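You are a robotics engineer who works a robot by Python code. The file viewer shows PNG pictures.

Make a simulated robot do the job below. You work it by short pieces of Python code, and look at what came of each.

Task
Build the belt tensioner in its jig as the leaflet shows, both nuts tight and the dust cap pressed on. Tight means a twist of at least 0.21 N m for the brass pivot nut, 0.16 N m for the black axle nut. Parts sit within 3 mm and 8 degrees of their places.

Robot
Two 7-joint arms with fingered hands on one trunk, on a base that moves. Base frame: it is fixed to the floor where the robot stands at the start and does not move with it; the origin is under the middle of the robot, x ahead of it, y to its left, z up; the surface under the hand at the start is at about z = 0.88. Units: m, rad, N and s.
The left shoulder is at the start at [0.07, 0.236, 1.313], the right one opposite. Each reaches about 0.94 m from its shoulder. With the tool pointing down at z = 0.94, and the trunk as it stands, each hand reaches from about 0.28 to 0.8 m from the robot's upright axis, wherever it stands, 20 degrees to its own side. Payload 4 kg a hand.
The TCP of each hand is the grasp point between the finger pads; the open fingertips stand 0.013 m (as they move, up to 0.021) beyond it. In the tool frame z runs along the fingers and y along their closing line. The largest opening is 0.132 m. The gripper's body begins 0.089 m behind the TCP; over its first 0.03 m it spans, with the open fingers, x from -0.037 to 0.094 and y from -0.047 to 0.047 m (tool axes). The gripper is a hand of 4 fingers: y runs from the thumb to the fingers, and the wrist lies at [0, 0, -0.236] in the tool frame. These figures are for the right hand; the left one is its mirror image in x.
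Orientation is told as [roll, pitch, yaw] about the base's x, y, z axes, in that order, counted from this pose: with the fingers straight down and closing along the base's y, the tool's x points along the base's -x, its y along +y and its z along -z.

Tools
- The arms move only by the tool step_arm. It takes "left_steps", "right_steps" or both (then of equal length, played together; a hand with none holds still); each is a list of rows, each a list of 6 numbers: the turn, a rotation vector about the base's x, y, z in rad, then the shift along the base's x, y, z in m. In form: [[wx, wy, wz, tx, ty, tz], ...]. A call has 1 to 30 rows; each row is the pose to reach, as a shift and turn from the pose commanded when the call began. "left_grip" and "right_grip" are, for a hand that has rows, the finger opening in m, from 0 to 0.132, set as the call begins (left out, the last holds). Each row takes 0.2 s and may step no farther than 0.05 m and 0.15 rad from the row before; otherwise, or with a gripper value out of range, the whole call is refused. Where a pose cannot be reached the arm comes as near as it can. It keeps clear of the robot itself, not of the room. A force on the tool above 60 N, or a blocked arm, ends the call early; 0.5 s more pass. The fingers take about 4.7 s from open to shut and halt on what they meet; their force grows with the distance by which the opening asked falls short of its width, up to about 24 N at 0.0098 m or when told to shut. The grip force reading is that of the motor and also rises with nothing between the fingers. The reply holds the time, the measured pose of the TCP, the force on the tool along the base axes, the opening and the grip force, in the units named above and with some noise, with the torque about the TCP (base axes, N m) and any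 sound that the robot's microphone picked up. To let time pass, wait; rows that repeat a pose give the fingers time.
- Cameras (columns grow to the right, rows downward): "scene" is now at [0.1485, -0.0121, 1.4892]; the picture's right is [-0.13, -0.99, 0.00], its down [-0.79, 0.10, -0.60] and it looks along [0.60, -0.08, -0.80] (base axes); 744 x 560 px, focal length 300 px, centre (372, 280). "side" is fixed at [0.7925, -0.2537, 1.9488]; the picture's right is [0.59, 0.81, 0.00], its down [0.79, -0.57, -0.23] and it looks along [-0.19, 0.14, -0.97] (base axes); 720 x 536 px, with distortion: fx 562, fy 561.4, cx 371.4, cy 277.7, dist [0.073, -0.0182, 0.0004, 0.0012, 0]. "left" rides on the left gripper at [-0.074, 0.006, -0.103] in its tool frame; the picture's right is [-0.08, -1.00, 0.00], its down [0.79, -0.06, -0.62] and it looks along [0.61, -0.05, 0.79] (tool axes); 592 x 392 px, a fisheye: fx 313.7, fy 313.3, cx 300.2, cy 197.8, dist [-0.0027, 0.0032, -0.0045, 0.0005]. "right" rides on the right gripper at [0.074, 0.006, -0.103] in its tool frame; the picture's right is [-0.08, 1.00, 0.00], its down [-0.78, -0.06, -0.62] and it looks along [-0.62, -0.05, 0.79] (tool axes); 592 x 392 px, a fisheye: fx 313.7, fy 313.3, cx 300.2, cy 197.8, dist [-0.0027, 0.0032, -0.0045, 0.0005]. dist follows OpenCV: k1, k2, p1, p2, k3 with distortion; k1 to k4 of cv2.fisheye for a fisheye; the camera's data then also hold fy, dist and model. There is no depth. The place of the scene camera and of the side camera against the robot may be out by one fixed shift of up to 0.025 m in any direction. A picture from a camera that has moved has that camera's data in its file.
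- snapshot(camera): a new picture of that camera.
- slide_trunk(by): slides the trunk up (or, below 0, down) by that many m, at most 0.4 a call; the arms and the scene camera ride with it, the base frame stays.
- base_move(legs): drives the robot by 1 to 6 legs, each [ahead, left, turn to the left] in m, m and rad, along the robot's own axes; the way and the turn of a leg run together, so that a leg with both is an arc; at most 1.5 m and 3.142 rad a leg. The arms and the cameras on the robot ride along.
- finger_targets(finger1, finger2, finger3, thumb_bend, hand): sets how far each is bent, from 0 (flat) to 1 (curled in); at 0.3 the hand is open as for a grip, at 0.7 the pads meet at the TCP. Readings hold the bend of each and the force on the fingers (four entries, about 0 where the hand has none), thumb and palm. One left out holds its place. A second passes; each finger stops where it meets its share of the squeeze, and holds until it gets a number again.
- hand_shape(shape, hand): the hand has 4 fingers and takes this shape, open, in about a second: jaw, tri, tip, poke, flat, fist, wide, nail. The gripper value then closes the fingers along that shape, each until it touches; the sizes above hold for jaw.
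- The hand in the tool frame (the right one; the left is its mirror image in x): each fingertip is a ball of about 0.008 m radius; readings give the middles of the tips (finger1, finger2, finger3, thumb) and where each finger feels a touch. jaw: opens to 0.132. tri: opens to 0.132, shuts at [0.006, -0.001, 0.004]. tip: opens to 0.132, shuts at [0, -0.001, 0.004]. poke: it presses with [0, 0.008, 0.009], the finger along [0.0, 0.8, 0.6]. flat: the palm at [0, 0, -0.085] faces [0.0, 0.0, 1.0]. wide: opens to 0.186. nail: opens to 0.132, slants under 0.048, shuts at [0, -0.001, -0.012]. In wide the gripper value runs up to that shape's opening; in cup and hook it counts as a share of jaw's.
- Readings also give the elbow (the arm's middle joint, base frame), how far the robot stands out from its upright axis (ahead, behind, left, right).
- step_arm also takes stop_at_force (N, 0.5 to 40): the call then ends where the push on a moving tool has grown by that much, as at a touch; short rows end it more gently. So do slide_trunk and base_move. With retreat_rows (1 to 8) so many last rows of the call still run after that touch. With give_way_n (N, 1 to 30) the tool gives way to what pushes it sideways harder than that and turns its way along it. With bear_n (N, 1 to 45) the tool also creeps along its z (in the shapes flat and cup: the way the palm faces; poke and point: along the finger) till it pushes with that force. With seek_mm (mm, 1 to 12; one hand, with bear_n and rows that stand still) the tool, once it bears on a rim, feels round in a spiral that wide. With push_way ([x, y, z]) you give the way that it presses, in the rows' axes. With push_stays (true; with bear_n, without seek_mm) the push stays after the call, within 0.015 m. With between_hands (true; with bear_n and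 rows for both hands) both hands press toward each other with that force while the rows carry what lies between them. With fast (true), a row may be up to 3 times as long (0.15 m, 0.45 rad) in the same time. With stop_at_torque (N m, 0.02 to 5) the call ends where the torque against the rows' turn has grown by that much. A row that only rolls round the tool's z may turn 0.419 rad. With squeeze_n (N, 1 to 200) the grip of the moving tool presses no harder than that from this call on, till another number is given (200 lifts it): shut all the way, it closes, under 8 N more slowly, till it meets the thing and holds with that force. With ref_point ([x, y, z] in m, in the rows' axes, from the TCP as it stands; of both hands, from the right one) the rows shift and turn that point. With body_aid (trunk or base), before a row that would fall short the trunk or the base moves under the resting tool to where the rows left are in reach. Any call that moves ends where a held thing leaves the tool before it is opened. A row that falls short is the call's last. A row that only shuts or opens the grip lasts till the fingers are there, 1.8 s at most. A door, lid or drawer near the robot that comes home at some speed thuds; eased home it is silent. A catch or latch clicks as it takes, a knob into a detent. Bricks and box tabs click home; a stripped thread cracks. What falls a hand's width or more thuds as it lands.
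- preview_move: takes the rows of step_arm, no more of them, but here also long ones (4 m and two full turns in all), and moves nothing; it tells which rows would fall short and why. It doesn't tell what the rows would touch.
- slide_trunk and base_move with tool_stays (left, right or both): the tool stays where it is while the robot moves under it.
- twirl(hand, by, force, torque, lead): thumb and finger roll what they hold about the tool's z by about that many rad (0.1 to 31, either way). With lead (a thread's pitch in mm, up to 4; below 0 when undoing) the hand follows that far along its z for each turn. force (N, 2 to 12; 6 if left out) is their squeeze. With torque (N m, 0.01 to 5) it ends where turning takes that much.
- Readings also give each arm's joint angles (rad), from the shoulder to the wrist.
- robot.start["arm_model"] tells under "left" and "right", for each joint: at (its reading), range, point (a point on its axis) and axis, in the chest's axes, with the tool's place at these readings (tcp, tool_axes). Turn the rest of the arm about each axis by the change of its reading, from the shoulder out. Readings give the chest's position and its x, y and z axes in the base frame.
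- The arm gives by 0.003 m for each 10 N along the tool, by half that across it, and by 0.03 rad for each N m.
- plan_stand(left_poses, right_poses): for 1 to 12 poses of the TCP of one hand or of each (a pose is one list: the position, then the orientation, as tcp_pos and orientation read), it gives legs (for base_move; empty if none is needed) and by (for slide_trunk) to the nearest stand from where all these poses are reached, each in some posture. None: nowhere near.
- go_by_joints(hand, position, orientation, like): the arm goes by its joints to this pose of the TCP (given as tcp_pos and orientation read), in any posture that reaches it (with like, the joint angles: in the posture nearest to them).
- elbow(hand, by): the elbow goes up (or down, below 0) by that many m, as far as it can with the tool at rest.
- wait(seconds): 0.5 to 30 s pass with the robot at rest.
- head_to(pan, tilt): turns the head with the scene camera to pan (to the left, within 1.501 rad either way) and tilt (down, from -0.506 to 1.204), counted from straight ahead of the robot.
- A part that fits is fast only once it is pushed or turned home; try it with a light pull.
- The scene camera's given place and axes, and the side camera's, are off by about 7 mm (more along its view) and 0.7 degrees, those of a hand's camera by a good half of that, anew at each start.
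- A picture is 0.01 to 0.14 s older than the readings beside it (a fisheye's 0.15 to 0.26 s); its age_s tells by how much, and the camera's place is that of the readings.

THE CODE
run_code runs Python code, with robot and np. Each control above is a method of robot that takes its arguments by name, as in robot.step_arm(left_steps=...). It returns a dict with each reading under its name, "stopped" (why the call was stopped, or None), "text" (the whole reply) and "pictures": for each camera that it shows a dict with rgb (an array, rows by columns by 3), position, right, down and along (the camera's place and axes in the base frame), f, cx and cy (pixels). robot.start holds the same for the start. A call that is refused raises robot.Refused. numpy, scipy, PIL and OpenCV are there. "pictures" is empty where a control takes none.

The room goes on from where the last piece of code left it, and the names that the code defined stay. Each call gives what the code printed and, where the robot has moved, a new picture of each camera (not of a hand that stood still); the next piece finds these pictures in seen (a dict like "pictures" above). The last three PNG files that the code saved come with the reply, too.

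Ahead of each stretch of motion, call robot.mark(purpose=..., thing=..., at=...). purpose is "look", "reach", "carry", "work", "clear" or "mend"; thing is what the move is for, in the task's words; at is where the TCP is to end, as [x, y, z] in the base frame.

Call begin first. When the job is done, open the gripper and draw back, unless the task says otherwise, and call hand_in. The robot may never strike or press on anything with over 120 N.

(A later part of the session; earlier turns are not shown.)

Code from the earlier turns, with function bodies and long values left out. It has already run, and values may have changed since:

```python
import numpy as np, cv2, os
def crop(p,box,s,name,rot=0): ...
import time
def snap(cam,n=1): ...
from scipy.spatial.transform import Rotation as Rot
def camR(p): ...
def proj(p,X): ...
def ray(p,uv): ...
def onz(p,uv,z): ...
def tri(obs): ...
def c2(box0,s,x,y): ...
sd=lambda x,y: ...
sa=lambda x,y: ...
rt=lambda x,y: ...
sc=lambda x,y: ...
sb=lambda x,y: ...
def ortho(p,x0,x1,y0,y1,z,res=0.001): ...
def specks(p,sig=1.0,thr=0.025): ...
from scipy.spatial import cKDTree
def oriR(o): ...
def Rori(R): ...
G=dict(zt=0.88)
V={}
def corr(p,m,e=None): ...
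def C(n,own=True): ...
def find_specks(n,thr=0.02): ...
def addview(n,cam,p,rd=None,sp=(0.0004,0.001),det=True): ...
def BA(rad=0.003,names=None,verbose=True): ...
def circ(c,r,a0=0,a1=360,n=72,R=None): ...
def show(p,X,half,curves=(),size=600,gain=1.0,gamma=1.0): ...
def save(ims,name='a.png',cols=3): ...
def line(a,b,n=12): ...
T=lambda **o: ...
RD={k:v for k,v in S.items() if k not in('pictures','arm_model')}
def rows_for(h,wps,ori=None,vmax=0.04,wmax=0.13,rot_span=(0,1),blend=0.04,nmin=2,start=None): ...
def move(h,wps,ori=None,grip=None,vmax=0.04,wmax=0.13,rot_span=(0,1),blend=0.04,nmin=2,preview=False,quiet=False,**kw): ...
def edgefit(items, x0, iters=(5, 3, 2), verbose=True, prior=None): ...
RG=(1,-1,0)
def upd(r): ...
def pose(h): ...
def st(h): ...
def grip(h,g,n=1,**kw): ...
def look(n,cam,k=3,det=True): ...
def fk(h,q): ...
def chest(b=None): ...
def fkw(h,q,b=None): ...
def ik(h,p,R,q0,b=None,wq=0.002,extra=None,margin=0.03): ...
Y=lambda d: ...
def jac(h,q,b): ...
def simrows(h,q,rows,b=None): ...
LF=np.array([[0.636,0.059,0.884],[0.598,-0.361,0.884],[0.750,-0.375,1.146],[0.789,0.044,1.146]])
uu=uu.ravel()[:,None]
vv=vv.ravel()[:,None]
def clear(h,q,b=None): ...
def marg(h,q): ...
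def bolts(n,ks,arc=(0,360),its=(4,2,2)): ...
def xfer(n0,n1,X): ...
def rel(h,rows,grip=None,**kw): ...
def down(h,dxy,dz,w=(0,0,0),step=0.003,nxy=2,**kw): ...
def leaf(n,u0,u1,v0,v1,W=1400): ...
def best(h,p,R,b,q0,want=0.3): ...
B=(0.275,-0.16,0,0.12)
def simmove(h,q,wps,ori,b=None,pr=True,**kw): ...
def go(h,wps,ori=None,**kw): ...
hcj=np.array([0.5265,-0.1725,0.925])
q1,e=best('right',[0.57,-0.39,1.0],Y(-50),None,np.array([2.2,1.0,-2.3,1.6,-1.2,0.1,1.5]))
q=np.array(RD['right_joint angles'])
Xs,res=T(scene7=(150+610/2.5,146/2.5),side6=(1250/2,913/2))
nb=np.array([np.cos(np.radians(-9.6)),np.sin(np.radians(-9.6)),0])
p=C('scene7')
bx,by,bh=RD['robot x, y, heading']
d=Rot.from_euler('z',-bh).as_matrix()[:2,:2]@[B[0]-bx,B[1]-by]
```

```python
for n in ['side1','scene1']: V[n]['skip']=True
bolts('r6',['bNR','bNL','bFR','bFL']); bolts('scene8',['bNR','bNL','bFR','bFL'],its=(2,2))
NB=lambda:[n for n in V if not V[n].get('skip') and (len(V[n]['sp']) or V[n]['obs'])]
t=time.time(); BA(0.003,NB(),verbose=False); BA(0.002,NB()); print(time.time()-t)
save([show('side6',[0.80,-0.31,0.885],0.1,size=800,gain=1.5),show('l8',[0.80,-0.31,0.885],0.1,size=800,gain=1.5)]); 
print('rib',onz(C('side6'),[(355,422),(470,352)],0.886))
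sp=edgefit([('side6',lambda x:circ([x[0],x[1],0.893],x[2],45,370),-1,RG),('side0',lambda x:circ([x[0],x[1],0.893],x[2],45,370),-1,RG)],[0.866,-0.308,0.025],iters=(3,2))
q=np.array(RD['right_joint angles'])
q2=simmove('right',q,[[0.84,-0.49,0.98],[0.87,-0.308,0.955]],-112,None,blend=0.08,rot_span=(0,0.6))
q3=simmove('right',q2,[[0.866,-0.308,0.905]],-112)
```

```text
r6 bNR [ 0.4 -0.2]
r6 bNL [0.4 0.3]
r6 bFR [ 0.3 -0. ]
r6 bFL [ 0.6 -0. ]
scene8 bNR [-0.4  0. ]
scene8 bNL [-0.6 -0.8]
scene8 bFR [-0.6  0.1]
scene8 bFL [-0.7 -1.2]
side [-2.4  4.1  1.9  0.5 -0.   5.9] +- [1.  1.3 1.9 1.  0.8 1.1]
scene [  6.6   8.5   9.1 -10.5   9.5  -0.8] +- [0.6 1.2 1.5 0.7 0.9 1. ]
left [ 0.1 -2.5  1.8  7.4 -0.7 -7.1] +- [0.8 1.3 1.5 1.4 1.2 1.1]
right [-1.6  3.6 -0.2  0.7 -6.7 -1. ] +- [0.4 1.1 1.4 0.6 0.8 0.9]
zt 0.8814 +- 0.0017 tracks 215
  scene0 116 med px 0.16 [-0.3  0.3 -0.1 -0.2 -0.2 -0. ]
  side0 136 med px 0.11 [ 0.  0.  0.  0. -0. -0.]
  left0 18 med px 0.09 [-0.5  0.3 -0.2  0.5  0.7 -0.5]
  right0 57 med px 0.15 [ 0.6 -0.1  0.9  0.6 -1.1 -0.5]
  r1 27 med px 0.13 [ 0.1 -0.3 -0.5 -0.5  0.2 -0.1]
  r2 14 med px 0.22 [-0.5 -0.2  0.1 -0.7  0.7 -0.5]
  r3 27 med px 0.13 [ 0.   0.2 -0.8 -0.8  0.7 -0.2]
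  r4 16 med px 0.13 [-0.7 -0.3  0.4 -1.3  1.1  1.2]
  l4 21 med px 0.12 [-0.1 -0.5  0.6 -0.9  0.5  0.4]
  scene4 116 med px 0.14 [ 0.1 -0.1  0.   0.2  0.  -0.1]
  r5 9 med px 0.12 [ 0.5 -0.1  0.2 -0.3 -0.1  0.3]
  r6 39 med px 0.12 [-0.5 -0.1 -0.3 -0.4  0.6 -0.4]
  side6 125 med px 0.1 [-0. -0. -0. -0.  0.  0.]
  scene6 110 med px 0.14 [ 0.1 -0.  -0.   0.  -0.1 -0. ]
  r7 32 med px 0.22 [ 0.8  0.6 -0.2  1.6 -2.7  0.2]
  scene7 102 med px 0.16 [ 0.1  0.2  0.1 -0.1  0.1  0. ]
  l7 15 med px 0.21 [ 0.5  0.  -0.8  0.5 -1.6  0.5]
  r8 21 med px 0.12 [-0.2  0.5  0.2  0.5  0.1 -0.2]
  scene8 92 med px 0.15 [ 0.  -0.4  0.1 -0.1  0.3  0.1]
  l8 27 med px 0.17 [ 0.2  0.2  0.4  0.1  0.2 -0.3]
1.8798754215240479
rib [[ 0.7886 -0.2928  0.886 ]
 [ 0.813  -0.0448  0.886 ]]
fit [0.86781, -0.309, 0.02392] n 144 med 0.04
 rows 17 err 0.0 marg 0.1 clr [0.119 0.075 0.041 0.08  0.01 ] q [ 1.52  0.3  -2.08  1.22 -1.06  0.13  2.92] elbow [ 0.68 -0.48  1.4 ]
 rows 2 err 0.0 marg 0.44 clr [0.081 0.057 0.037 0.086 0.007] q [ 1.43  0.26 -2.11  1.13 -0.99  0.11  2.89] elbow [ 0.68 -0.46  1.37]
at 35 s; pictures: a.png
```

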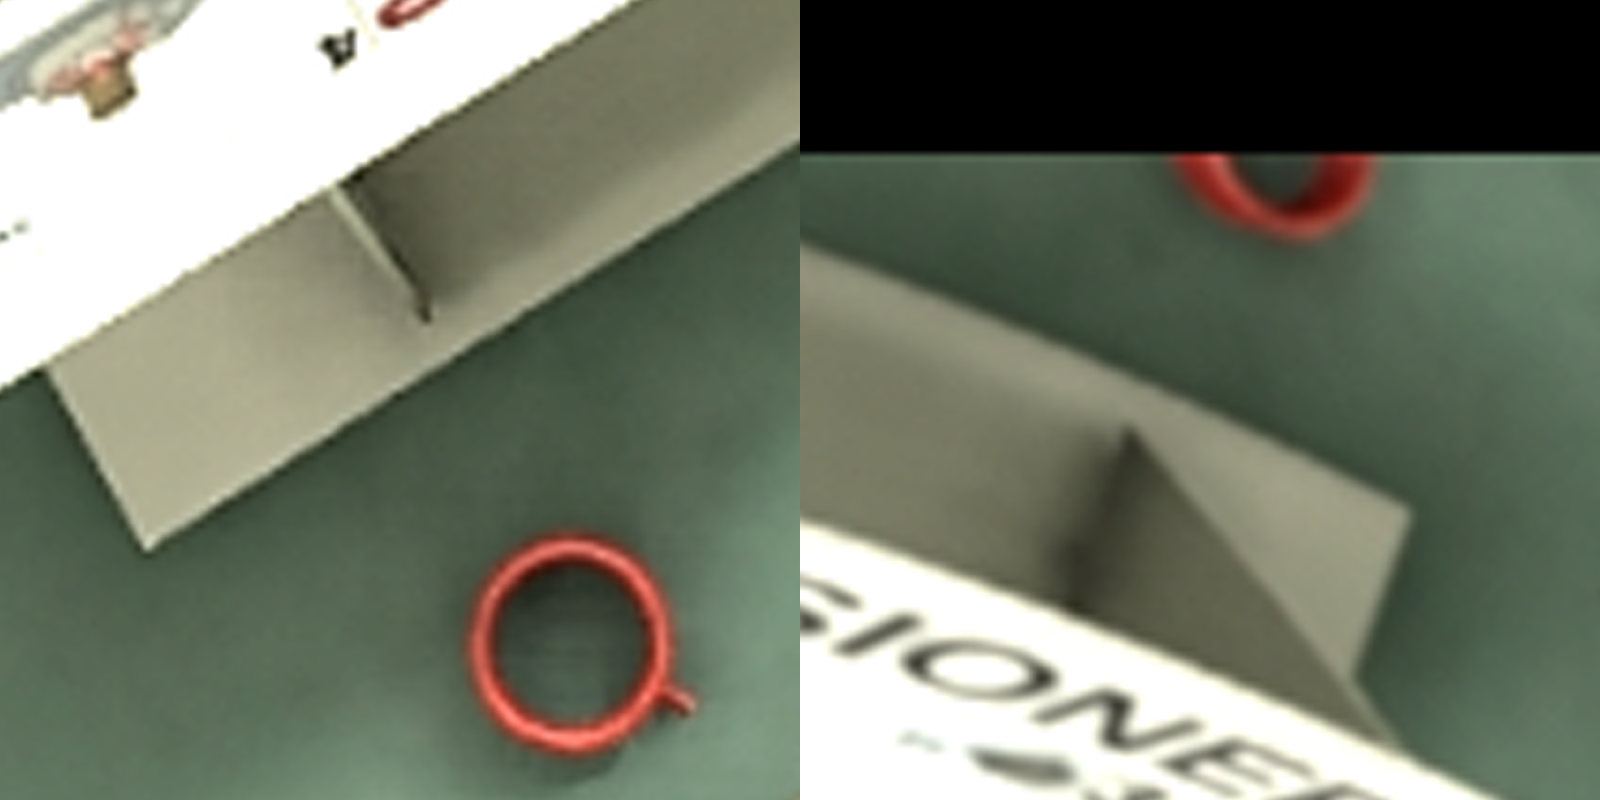

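```python
LP=LF[0]+(LF[1]-LF[0])*uu+(LF[3]-LF[0])*vv
for f_,ft in [(0.8,[0.789,-0.293,0.886]),(0.2,[0.813,-0.045,0.886])]:
    top=LF[0]+(LF[1]-LF[0])*f_+(LF[3]-LF[0])*0.85; LP=np.vstack([LP,line(top,ft,50)])
LT=cKDTree(LP)
wp=[[0.83,-0.48,0.98],[0.868,-0.309,0.95]]
q2=simmove('right',q,wp,-106,None,blend=0.08,rot_span=(0,0.6))
robot.mark(purpose='reach',thing='red spring',at=[0.868,-0.309,0.902])
r=go('right',wp,-106,blend=0.08,rot_span=(0,0.6),grip=0.068)
look('r9','right')
save(show('r9',[0.868,-0.309,0.89],0.045,[circ([*sp[:2],0.8835],0.024),circ([*sp[:2],0.90],0.024)],size=1200,gain=1.6)); print(show.last)
print(clear('right',RD['right_joint angles']))
```

```text
rows 16 err 0.0 marg 0.1 clr [0.114 0.069 0.053 0.069 0.025] q [ 1.52  0.3  -2.1   1.23 -1.04  0.13  2.83] elbow [ 0.68 -0.48  1.4 ]
time_s: 38.4 | tcp_pos: [0.8653, -0.3077, 0.9501] | orientation: [-0.002, -0.003, -1.849] | contact_force: [0.1, -0.4, -0.2] | wrist_torque: [0.06, 0.0, 0.01] | finger_gap: 0.0669 | gripper_force: 0.0 | shape: jaw | bend: [0.5, 0.5, 0.5, 0.5] | finger forces: [0.0, 0.0, 0.0, 0.1, 0.0, 0.0] | fingertips: [[0.0225, 0.0419, 0.0049], [0.0005, 0.0417, 0.005], [-0.0229, 0.0425, 0.0053], [-0.0002, -0.0431, 0.0028]] | joint angles: [1.438, 0.347, -1.909, 1.222, -1.169, 0.009, 2.745] | elbow: [0.6742, -0.4888, 1.3769] | right joints allow a turn about the tool's z of: [0.349, -6.109] | stopped: None | camtcp None
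r9 camtcp [ 0.8656 -0.3073  0.9494] read [0.8653, -0.3077, 0.9501]
(array([231.7417,  40.9404]), np.float64(7.647871855612437))
[0.1171 0.0689 0.0586 0.1219 0.0209]
at 38 s; pictures: scene, right, left, side, a.png
```

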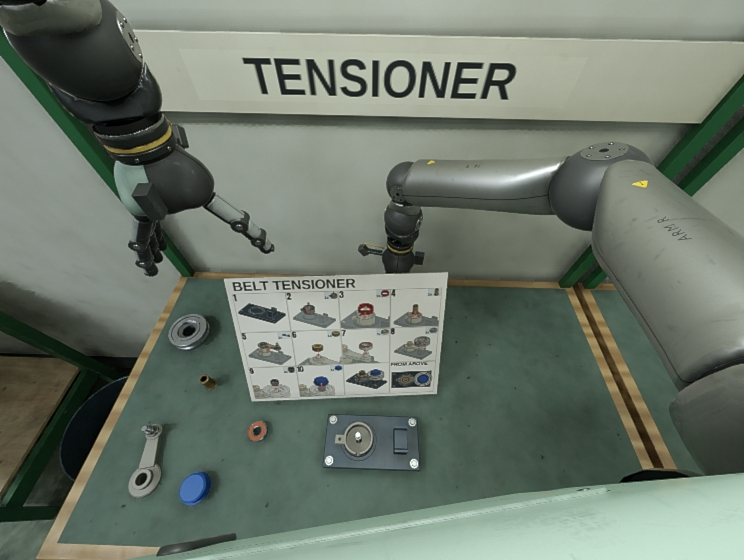

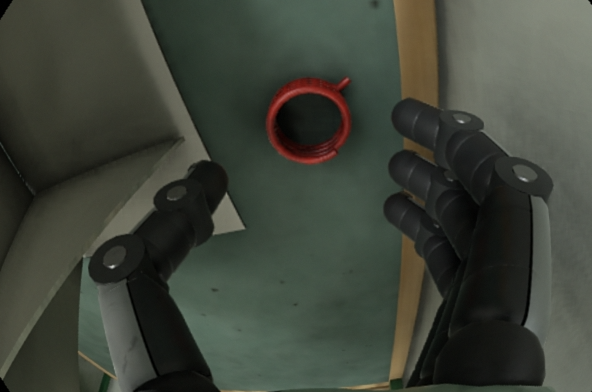

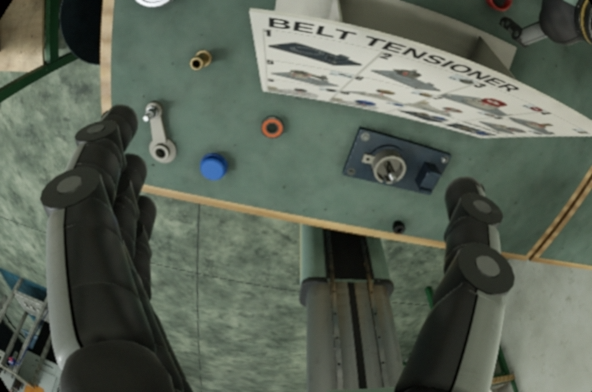

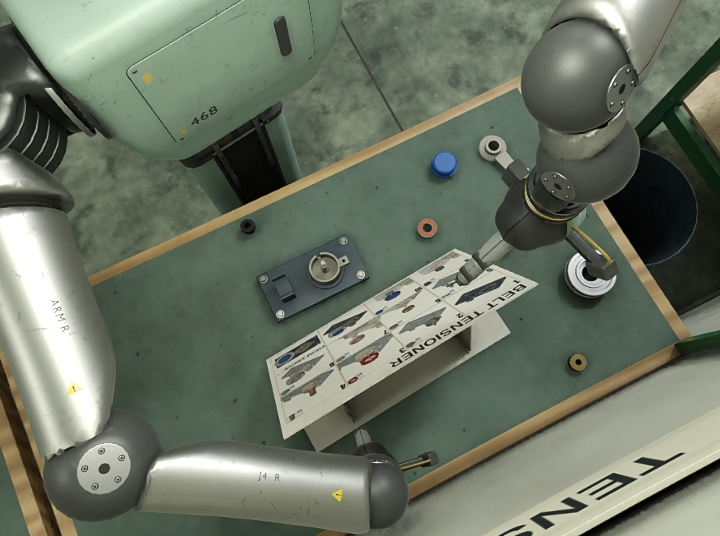

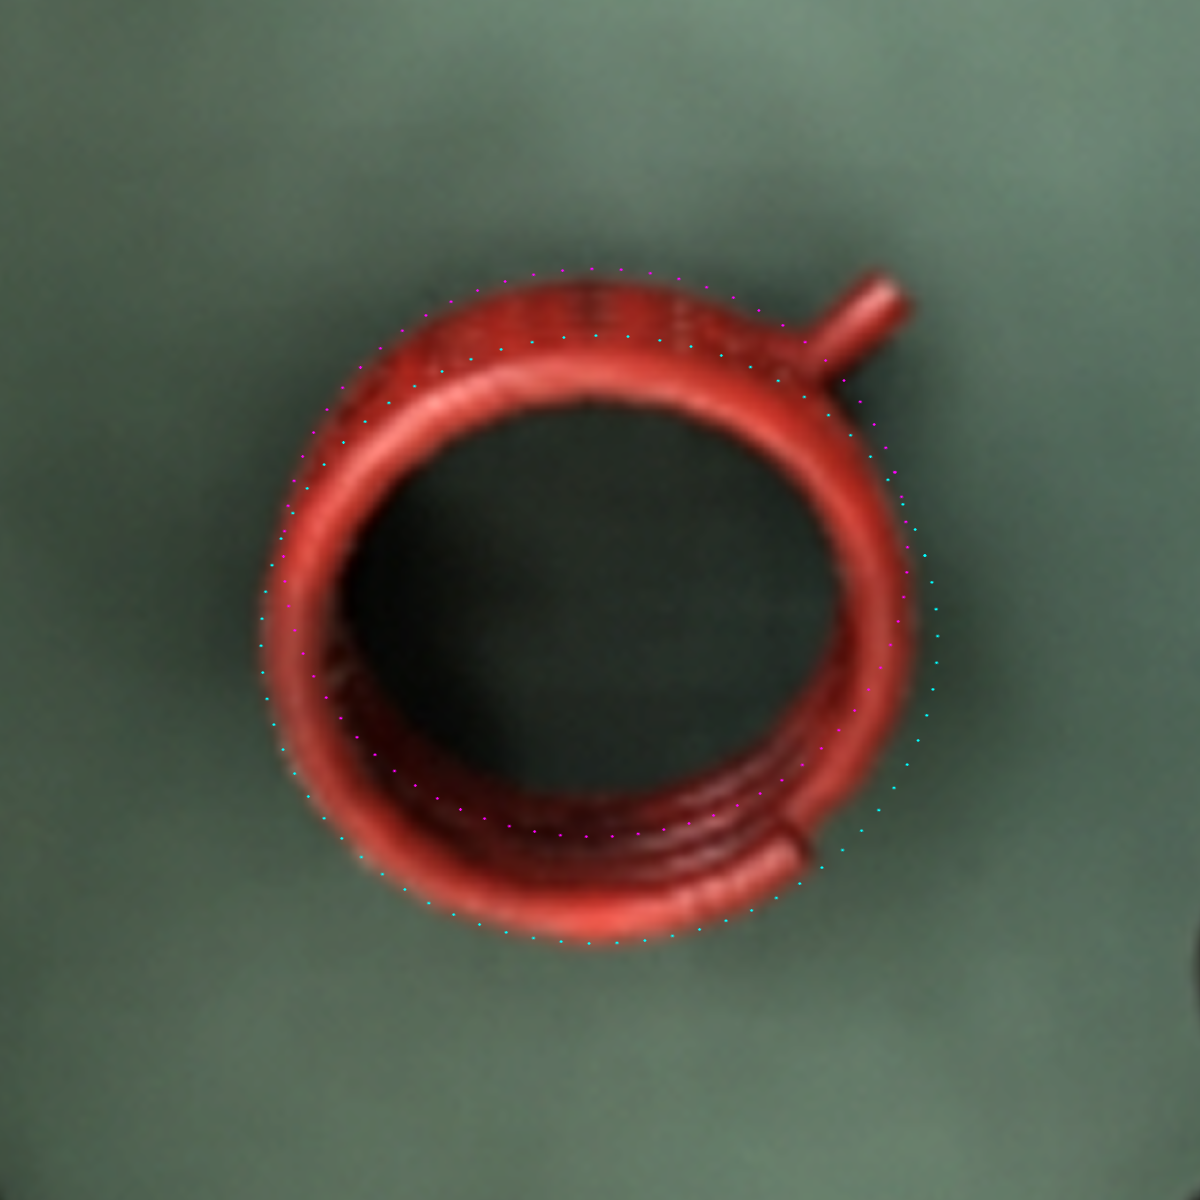

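```python
print(RD['robot x, y, heading'],RD['chest position'],RD['chest axes'])
BA(0.003,NB(),verbose=False); BA(0.002,NB(),verbose=False); print(V['r9']['e'],len(V['r9']['sp']),G['zt'])
o=np.array([231.7417,40.9404]); s=7.64787
zt=G['zt']; p9=C('r9')
def helix(x,t): # t in turns
    a=np.radians(x[4])+2*np.pi*t; return np.c_[x[0]+x[2]*np.cos(a),x[1]+x[2]*np.sin(a),zt+0.002+x[3]*t]
def tube(p,P_,r,side):
    t=np.gradient(P_,axis=0); v=P_-p['position']; n=np.cross(t,v); n/=np.linalg.norm(n,axis=1)[:,None]; return P_+side*r*n
x0=[0.8672,-0.309,0.0212,0.0045,27,0.002]
tt=lambda a,b:np.linspace(a,b,30)
xs=edgefit([('r9',lambda x:tube(p9,helix(x,tt(3.38,3.7)),x[5],-1),-1,RG),('r9',lambda x:tube(p9,helix(x,tt(2.95,3.33)),x[5],1),1,RG),('r9',lambda x:tube(p9,helix(x,tt(0.05,0.25)),x[5],-1),-1,RG),('r9',lambda x:tube(p9,helix(x,tt(2.78,2.95)),x[5],-1),-1,RG),('r9',lambda x:tube(p9,helix(x,tt(0.55,0.8)),x[5],1),1,RG)],x0,iters=(3,2,2),prior=[1,1,1,1,0.1,1])
tg=onz(p9,o+np.array([[893,290],[830,348]])/s,zt+0.002); print(tg,[np.degrees(np.arctan2(*(t_[:2]-xs[:2])[::-1])) for t_ in tg],np.linalg.norm(tg[0,:2]-xs[:2]))
print(T(r9=o+np.array([893,290])/s,side0=(345+715/16,440+542/16)))
save(show('r9',[0.868,-0.309,0.89],0.045,[helix(xs,np.linspace(0,3.75,300))],size=1000,gain=1.6))
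```

```text
[0.2732, -0.1634, -0.003] [0.2786, -0.1619, 1.432] [[1.0, -0.0013, -0.0039], [0.0013, 1.0, -0.0002], [0.0039, 0.0002, 1.0]]
[ 0.0002 -0.      0.0001 -0.0003  0.      0.0001] 18 0.8814068305626752
fit [0.8675, -0.30892, 0.02109, 0.00467, 26.99931, 0.0021] n 156 med 0.1
[[ 0.8962 -0.2951  0.8834]
 [ 0.8904 -0.298   0.8834]] [np.float64(25.7731115781722), np.float64(25.55978274486417)] 0.031832939111860935
(array([ 0.8963, -0.2944,  0.8856]), [array([ 0.4, -0. ]), array([-0.1, -0.1])])
at 38 s; pictures: a.png
```

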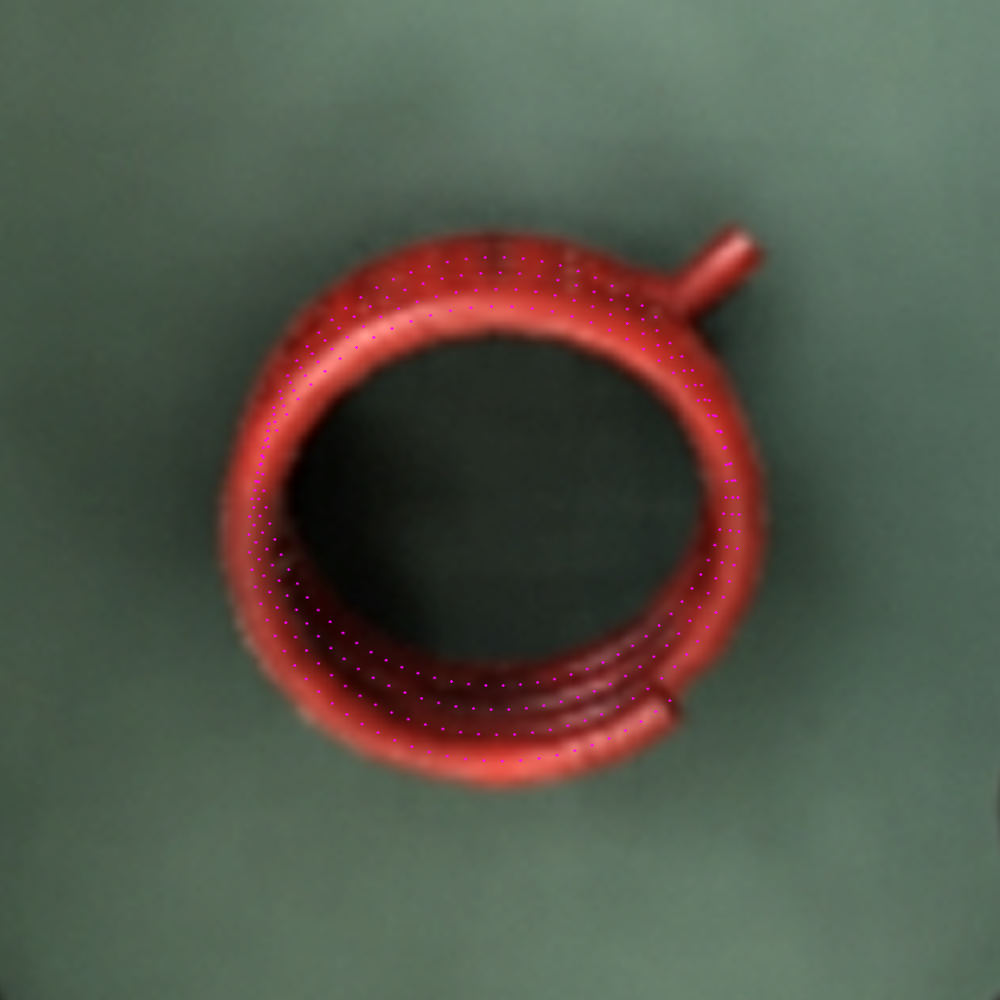

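```python
robot.mark(purpose='reach',thing='red spring',at=[0.868,-0.309,0.9005])
c=np.array([xs[0],xs[1],0])+Y(-106)@[0,0.0005,0]
r=go('right',[[c[0],c[1],0.93],[c[0],c[1],0.9005]],-106,vmax=0.018)
r=grip('right',0.0,squeeze_n=10)
look('r10','right')
p10=C('r10')
save(show('r10',[0.868,-0.309,0.89],0.05,[helix(xs,np.linspace(0,3.75,200))],size=1200,gain=1.6)); print(show.last)
```

```text
time_s: 40.6 | tcp_pos: [0.8687, -0.3108, 0.9022] | orientation: [-0.002, -0.003, -1.849] | contact_force: [0.6, -0.4, 0.1] | wrist_torque: [0.01, -0.02, 0.02] | finger_gap: 0.0669 | gripper_force: 0.1 | shape: jaw | bend: [0.5, 0.5, 0.5, 0.5] | finger forces: [0.0, 0.0, 0.0, 0.1, 0.0, 0.0] | fingertips: [[0.0225, 0.0419, 0.0049], [0.0005, 0.0417, 0.005], [-0.0229, 0.0425, 0.0053], [-0.0002, -0.0431, 0.0028]] | joint angles: [1.349, 0.297, -1.932, 1.086, -1.096, 0.002, 2.676] | elbow: [0.6748, -0.4715, 1.3465] | right joints allow a turn about the tool's z of: [0.524, -6.109] | stopped: None | camtcp None
time_s: 43.2 | tcp_pos: [0.8687, -0.3109, 0.902] | orientation: [-0.002, -0.003, -1.849] | contact_force: [0.9, -0.9, -0.2] | mean force: [0.03, 0.01, 0.08] | wrist_torque: [0.02, 0.0, 0.0] | finger_gap: 0.036 | gripper_force: 10.0 | shape: jaw | bend: [0.64, 0.57, 0.64, 0.57] | finger forces: [3.0, 2.7, 2.7, 0.0, 8.0, 0.1] | fingertips: [[0.0229, 0.0184, 0.0045], [0.0002, 0.0297, 0.0048], [-0.0231, 0.0176, 0.0053], [-0.0001, -0.0293, 0.0029]] | touch: [[0.0176, 0.0147, 0.0052], [0.0, 0.0232, 0.0046], [-0.0178, 0.015, 0.005], [0.0014, -0.0222, 0.0028]] | joint angles: [1.349, 0.297, -1.932, 1.086, -1.096, 0.002, 2.676] | elbow: [0.6748, -0.4715, 1.3465] | right joints allow a turn about the tool's z of: [0.524, -6.109] | stopped: None | camtcp None
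r10 camtcp [ 0.8696 -0.3098  0.9005] read [0.8687, -0.3109, 0.902]
(array([186.1844,  48.0056]), np.float64(5.207326948179838))
at 43 s; pictures: scene, right, side, a.png
```

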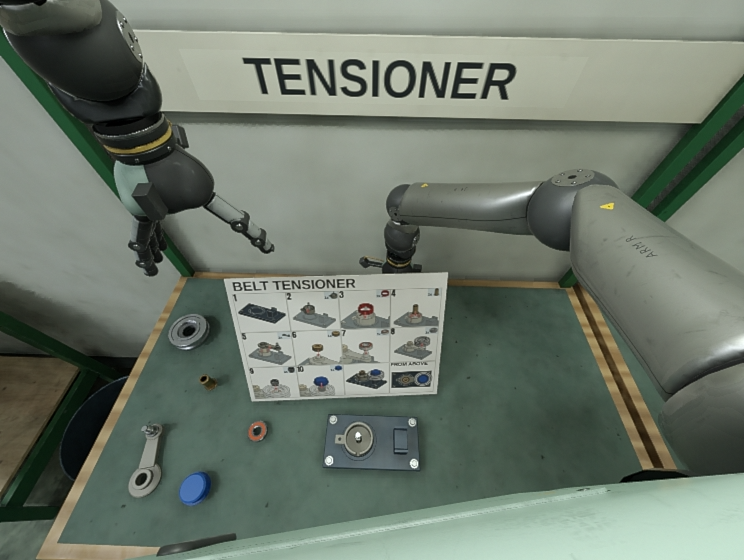

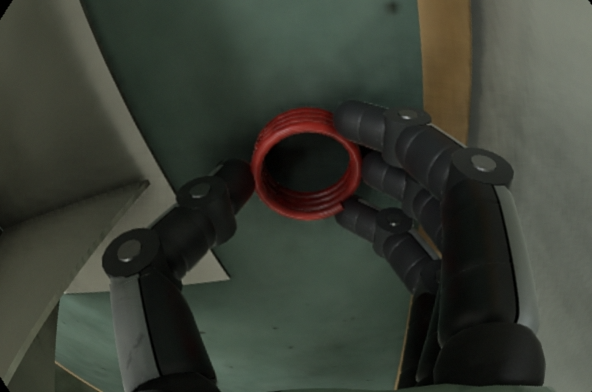

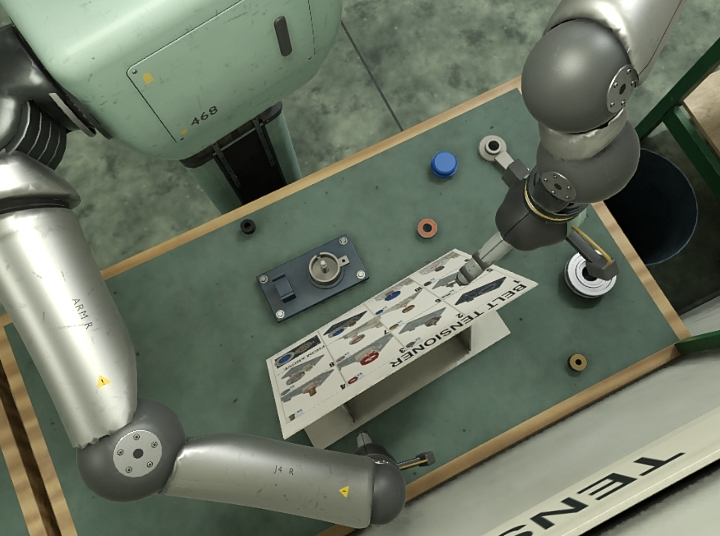

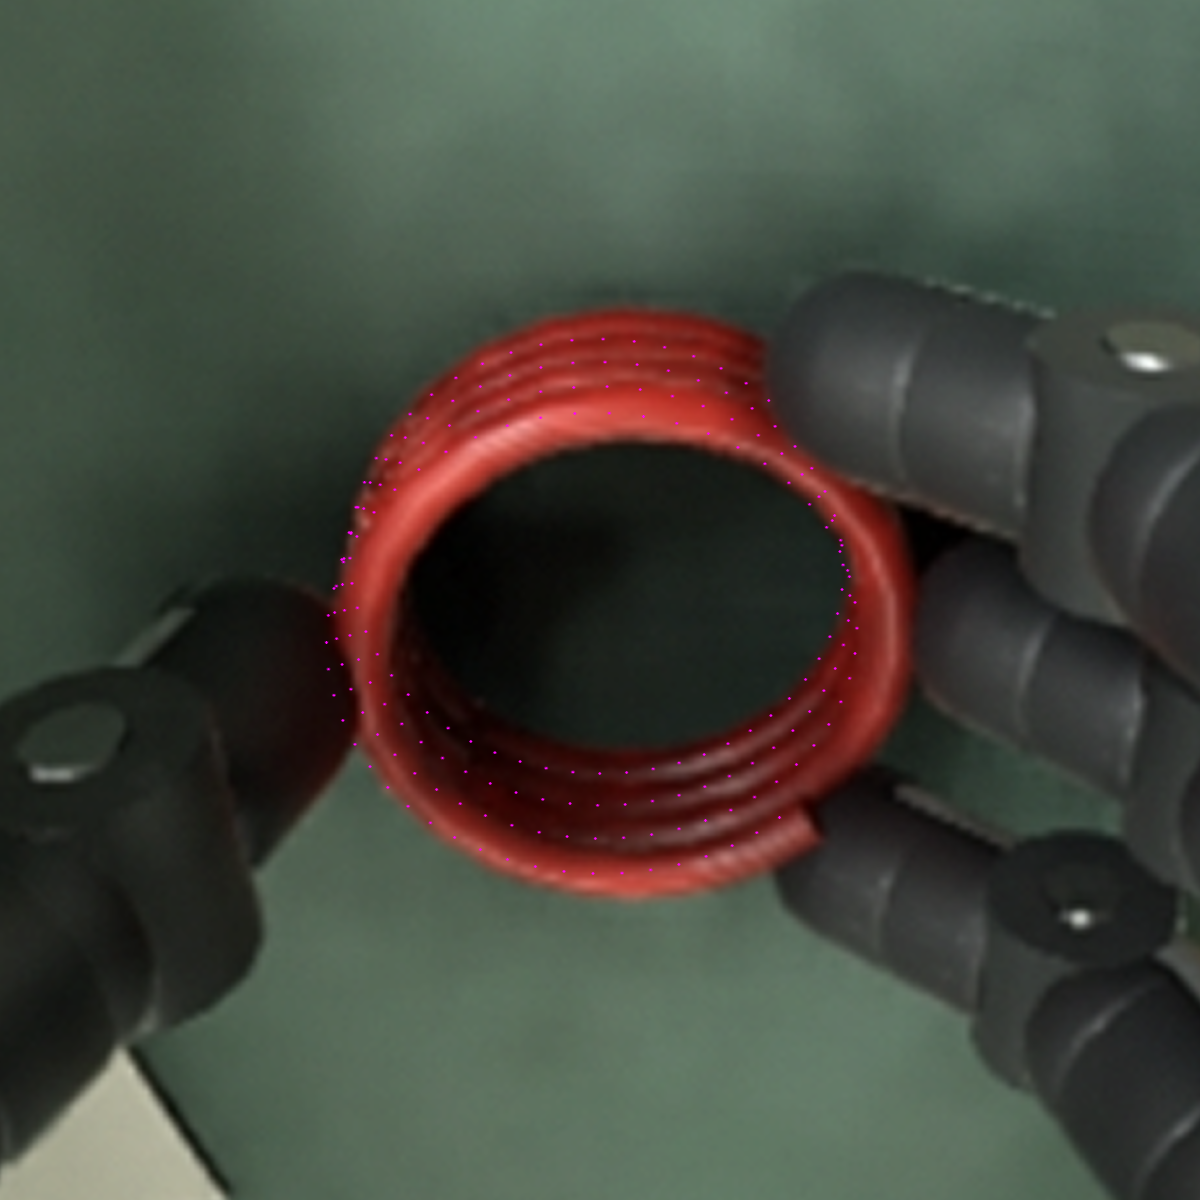

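```python
e9=onz(p9,o+np.array([797,848])/s,zt+0.002+3.75*xs[3]); a9=np.degrees(np.arctan2(*(e9[:2]-xs[:2])[::-1]))
o10=np.array([186.1844,48.0056]); s10=5.20733
hx=lambda x,t:helix([x[0],x[1],xs[2],xs[3],xs[4]],t)
x10=edgefit([('r10',lambda x:tube(p10,hx(x,tt(3.48,3.68)),xs[5],-1),-1,RG),('r10',lambda x:tube(p10,hx(x,tt(3.0,3.3)),xs[5],1),1,RG),('r10',lambda x:tube(p10,hx(x,tt(0.08,0.27)),xs[5],-1),-1,RG),('r10',lambda x:tube(p10,hx(x,tt(0.55,0.8)),xs[5],1),1,RG)],[0.8697,-0.3095],iters=(3,2,2))
e10=onz(p10,o10+np.array([812,822])/s10,zt+0.002+3.75*xs[3]); a10=np.degrees(np.arctan2(*(e10[:2]-x10)[::-1])); print(a9,a10)
q=np.array(RD['right_joint angles'])
for span in [(0.1,0.9),(0.2,0.95),(0.3,0.95)]:
  for yy in (-0.5,-0.52):
    wp=[[0.868,-0.31,0.96],[0.83,yy,0.99],[0.60,yy+0.02,1.0],[0.526,-0.30,1.0],[0.526,-0.173,0.997]]
    print(span,yy,end=''); q4=simmove('right',q,wp,39,None,blend=0.08,rot_span=span,vmax=0.047,wmax=0.145)
```

```text
fit [0.87016, -0.3097] n 120 med 0.19
-64.56448487904174 -64.28700197439517
(0.1, 0.9) -0.5 rows 25 err 0.0 marg 0.04 clr [0.085 0.064 0.056 0.028 0.014] q [ 1.52  0.04 -2.    2.24 -1.26 -0.31  1.48] elbow [ 0.69 -0.38  1.4 ]
(0.1, 0.9) -0.52 rows 25 err 0.0 marg 0.03 clr [0.085 0.064 0.056 0.047 0.014] q [ 1.52  0.04 -2.    2.24 -1.25 -0.31  1.48] elbow [ 0.69 -0.38  1.4 ]
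(0.2, 0.95) -0.5 rows 27 err 0.0 marg 0.04 clr [0.084 0.064 0.055 0.02  0.014] q [ 1.49  0.05 -1.98  2.24 -1.29 -0.32  1.48] elbow [ 0.69 -0.39  1.39]
(0.2, 0.95) -0.52 rows 27 err 0.0 marg 0.03 clr [0.085 0.064 0.057 0.04  0.014] q [ 1.49  0.05 -1.98  2.24 -1.29 -0.32  1.48] elbow [ 0.69 -0.39  1.39]
(0.3, 0.95) -0.5 rows 30 err 0.0 marg 0.04 clr [0.084 0.064 0.055 0.017 0.014] q [ 1.46  0.06 -1.95  2.23 -1.33 -0.33  1.47] elbow [ 0.69 -0.39  1.38]
(0.3, 0.95) -0.52 rows 30 err 0.0 marg 0.04 clr [0.084 0.064 0.056 0.036 0.014] q [ 1.46  0.06 -1.96  2.24 -1.32 -0.33  1.47] elbow [ 0.69 -0.39  1.38]
at 43 s; pictures: none, as the robot has not moved
```

```python
wp=[[0.869,-0.31,0.96],[0.83,-0.52,0.98],[0.62,-0.51,0.97],[0.54,-0.33,0.98],[0.5265,-0.23,0.995],[0.5265,-0.1725,0.992]]
q4=simmove('right',q,wp,39,None,blend=0.08,rot_span=(0.1,0.9),vmax=0.047,wmax=0.145)
robot.mark(purpose='carry',thing='red spring',at=[0.5265,-0.1725,0.937])
r=go('right',wp,39,blend=0.08,rot_span=(0.1,0.9),vmax=0.047,wmax=0.145)
look('r11','right'); look('scene11','scene'); look('l11','left')
save([show(n,hcj+[0,0,0.03],0.07,[circ(hcj,0.0287)],size=600,gain=1.4) for n in('r11','l11','scene11')])
```

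```text
rows 25 err 0.0 marg 0.09 clr [0.085 0.064 0.057 0.052 0.014] q [ 1.52  0.03 -2.02  2.23 -1.24 -0.31  1.47] elbow [ 0.69 -0.38  1.4 ]
time_s: 48.7 | tcp_pos: [0.5265, -0.1707, 0.9934] | orientation: [0.004, 0.004, 0.679] | contact_force: [0.1, 0.5, -0.5] | wrist_torque: [-0.02, 0.0, 0.02] | finger_gap: 0.036 | gripper_force: 10.0 | shape: jaw | bend: [0.64, 0.57, 0.64, 0.57] | finger forces: [3.2, 2.9, 2.7, 0.0, 8.7, 0.0] | fingertips: [[0.0226, 0.0179, 0.0047], [-0.0002, 0.0281, 0.0048], [-0.0231, 0.0176, 0.0053], [0.0002, -0.0316, 0.0035]] | touch: [[0.0184, 0.0145, 0.0048], [-0.0005, 0.0227, 0.0047], [-0.018, 0.0154, 0.005], [0.0013, -0.0239, 0.0037]] | joint angles: [1.522, 0.028, -2.018, 2.234, -1.236, -0.307, 1.484] | elbow: [0.6878, -0.3778, 1.4027] | right joints allow a turn about the tool's z of: [1.571, -4.538] | stopped: None | camtcp None
r11 camtcp [ 0.528  -0.1722  0.9925] read [0.5265, -0.1707, 0.9934]
l11 camtcp [0.7309 0.0019 1.2802] read [0.7289, 0.0029, 1.2803]
at 49 s; pictures: scene, right, side, a.png
```

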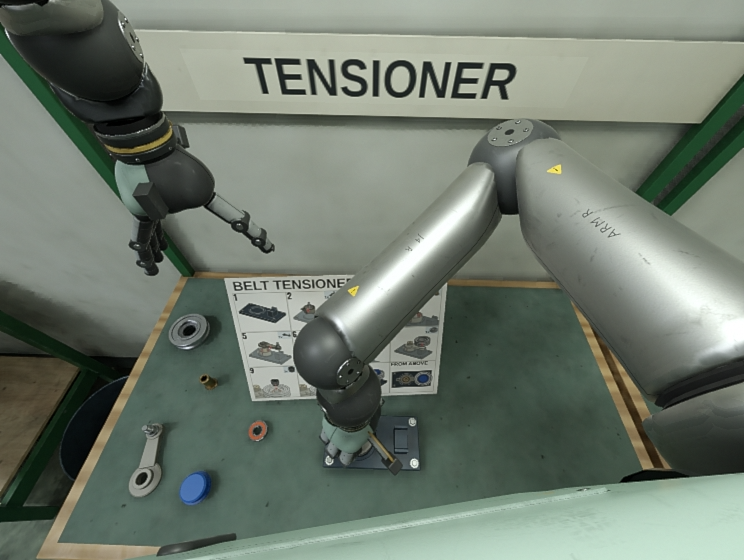

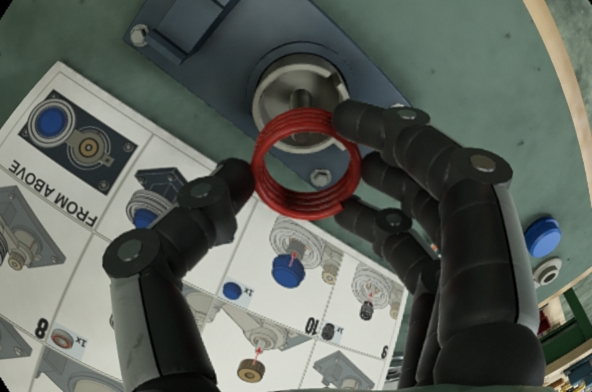

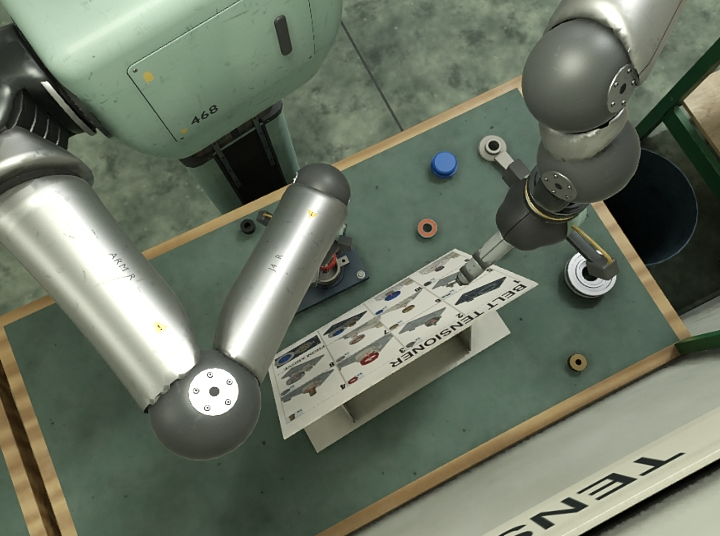

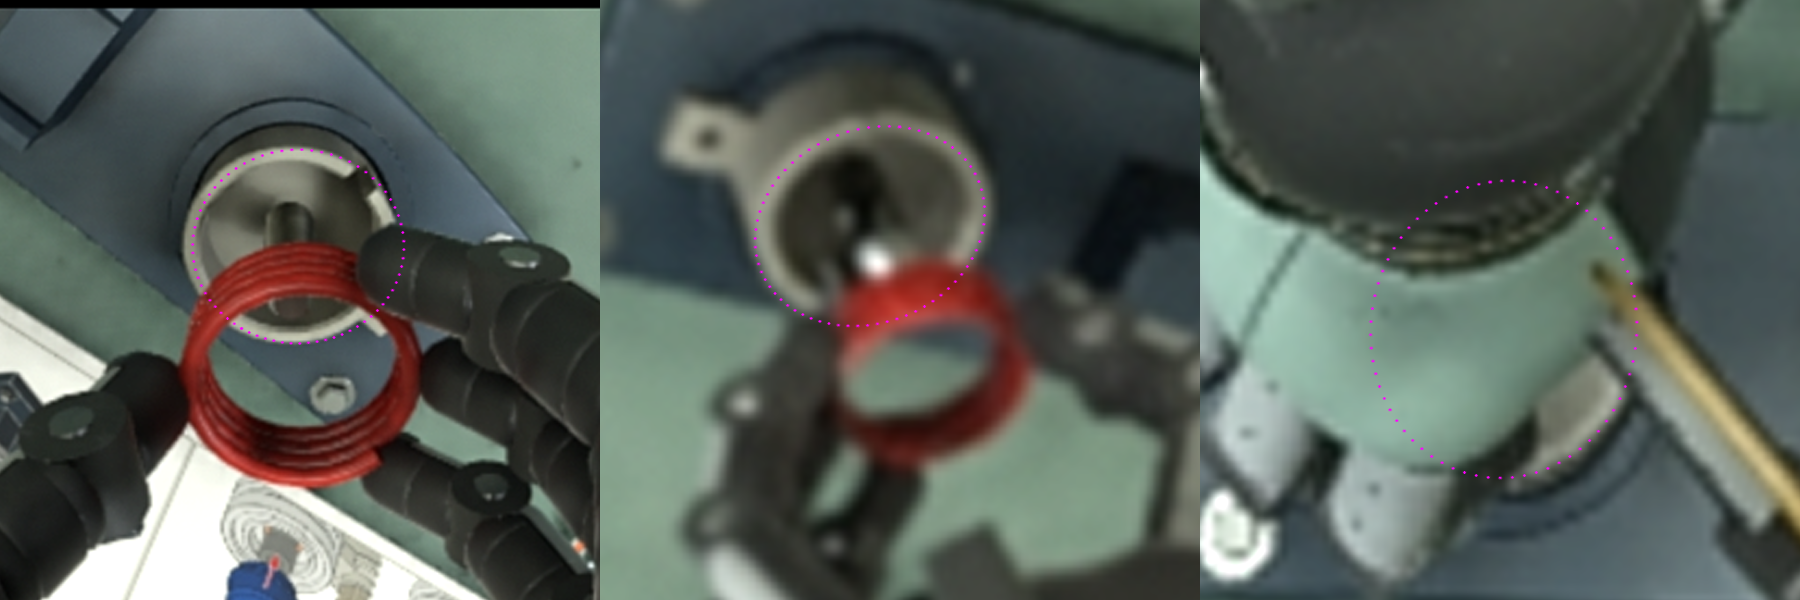

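```python
def fit_spring(n,x0=None):
    p=C(n); c0=xfer('r10',n,[*x10,zt+0.011]); Rx=camR(p)@camR(C('r10')).T
    def H(x,t):
        P_=hx(x10,t)-[*x10,zt+0.011]; return c0+x[:3]+P_@(Rot.from_rotvec([x[3],x[4],0]).as_matrix()@Rx).T
    x=edgefit([(n,lambda x:tube(p,H(x,tt(3.48,3.68)),xs[5],-1),-1,RG),(n,lambda x:tube(p,H(x,tt(3.0,3.3)),xs[5],1),1,RG),(n,lambda x:tube(p,H(x,tt(0.08,0.27)),xs[5],-1),-1,RG),(n,lambda x:tube(p,H(x,tt(0.55,0.8)),xs[5],1),1,RG)],np.zeros(5),iters=(3,2,2),prior=[.003,.003,.0005,.03,.03])
    return c0+x[:3],lambda t:H(x,t),Rx
cs,Hs,Rx=fit_spring('r11'); print('spring',cs)
h11=edgefit([('r11',lambda x:circ([*x,0.9248],0.0286,185,320,40),-1),('r11',lambda x:circ([*x,0.9248],0.0286,10,70,20),-1),('r11',lambda x:circ([*x,0.9248],0.0253,185,320,40),1)],hcj[:2]+[0.0015,-0.002],iters=(3,2,2))
save(show('r11',(305,135),90,[circ([*h11,0.9248],0.0286),Hs(np.linspace(0,3.75,200)),line([*h11,0.9248],circ([*h11,0.9248],0.034,170.8,170.8,1)[0],20),line(Hs(np.array([0.]))[0],Hs(np.array([0.]))[0]+0.012*Rx@[np.cos(0.454),np.sin(0.454),0])],size=1300,gain=1.5)); print(show.last)
print('tang az',np.degrees(np.arctan2(Rx[1,0],Rx[0,0]))+26+0.3)
```

```text
fit [-8e-05, 0.00011, -0.00014, 0.00506, -0.01708] n 125 med 0.17
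spring [ 0.5272 -0.1719  0.9842]
fit [0.52748, -0.17493] n 94 med 0.31
(array([215.,  45.]), 7.222222222222222)
tang az 171.05912305744098
at 49 s; pictures: a.png
```

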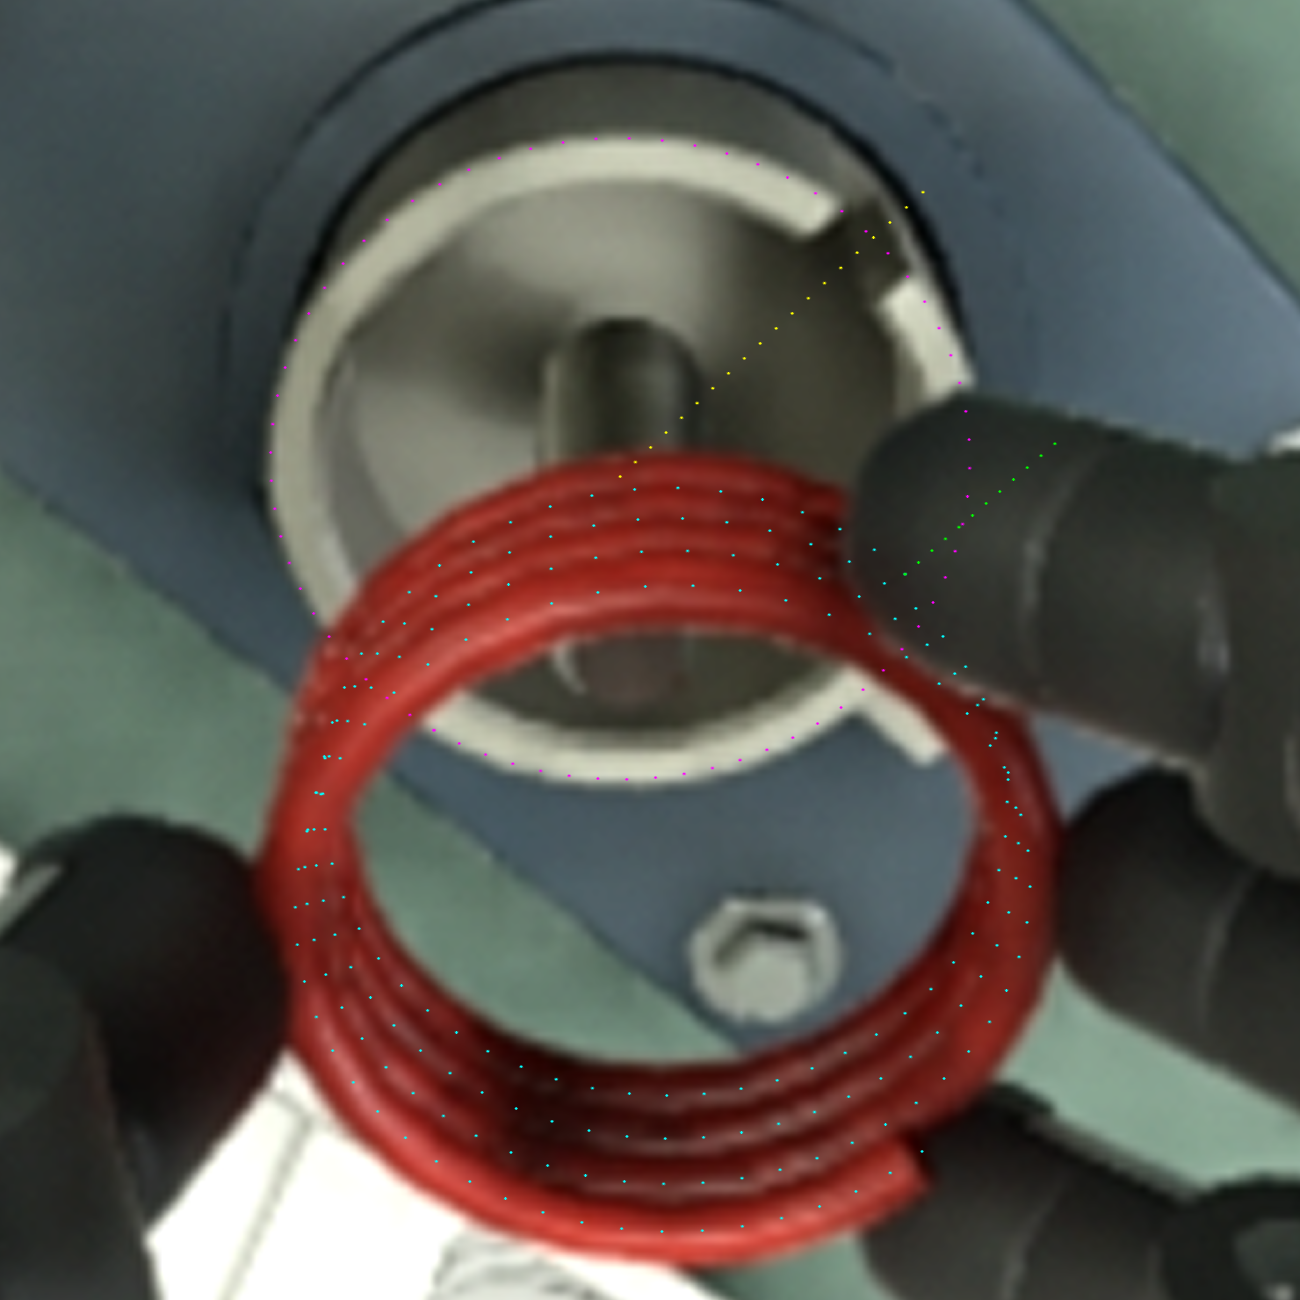

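```python
robot.mark(purpose='carry',thing='red spring',at=[0.5275,-0.1745,0.937])
zs=[-0.005,-0.015,-0.027,-0.037,-0.043,-0.046,-0.049,-0.052,-0.054,-0.056,-0.058]
u=np.minimum(1,np.arange(1,len(zs)+1)/3)[:,None]
r=rel('right',np.c_[u*[-0.003,-0.003,0.008],u*[0.0003,-0.0029],zs],stop_at_force=2.5)
look('r12','right')
cs,Hs,Rx=fit_spring('r12'); print('spring',cs)
h12=edgefit([('r12',lambda x:circ([*x,0.9248],0.0286,195,290,40),-1)],h11,iters=(4,2,2))
save(show('r12',(305,150),100,[circ([*h12,0.9248],0.0286),Hs(np.linspace(0,3.75,200))],size=1300,gain=1.8))
```

```text
time_s: 52.2 | tcp_pos: [0.5265, -0.1739, 0.938] | orientation: [-0.002, 0.001, 0.688] | contact_force: [1.0, 0.7, -0.5] | wrist_torque: [0.01, -0.03, 0.01] | finger_gap: 0.036 | gripper_force: 10.4 | shape: jaw | bend: [0.64, 0.57, 0.64, 0.57] | finger forces: [3.6, 3.0, 3.2, 0.1, 9.0, 0.0] | fingertips: [[0.0226, 0.0179, 0.0047], [-0.0002, 0.0281, 0.0048], [-0.0231, 0.0176, 0.0053], [0.0002, -0.0316, 0.0035]] | touch: [[0.0181, 0.0142, 0.0055], [0.0003, 0.0236, 0.005], [-0.0176, 0.0149, 0.0067], [0.001, -0.0245, 0.0033]] | joint angles: [1.41, 0.026, -2.121, 2.122, -1.171, -0.422, 1.365] | elbow: [0.685, -0.3812, 1.3602] | right joints allow a turn about the tool's z of: [1.745, -4.538] | stopped in row 11 (right hand): the force on the tool changed by as much as was asked; the commanded pose now lies on the row's line, as far along as the tool got | stopped: stopped in row 11 (right hand): the force on the tool changed by as much as was asked; the commanded pose now lies on the row's line, as far along as the tool got | camtcp None
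r12 camtcp [ 0.5274 -0.1741  0.9363] read [0.5265, -0.1739, 0.938]
fit [-0.00068, -0.00035, 0.00096, -0.0143, 0.00242] n 79 med 0.18
spring [ 0.5263 -0.1743  0.9292]
fit [0.52661, -0.17397] n 35 med 0.17
at 52 s; pictures: scene, right, side, a.png
```

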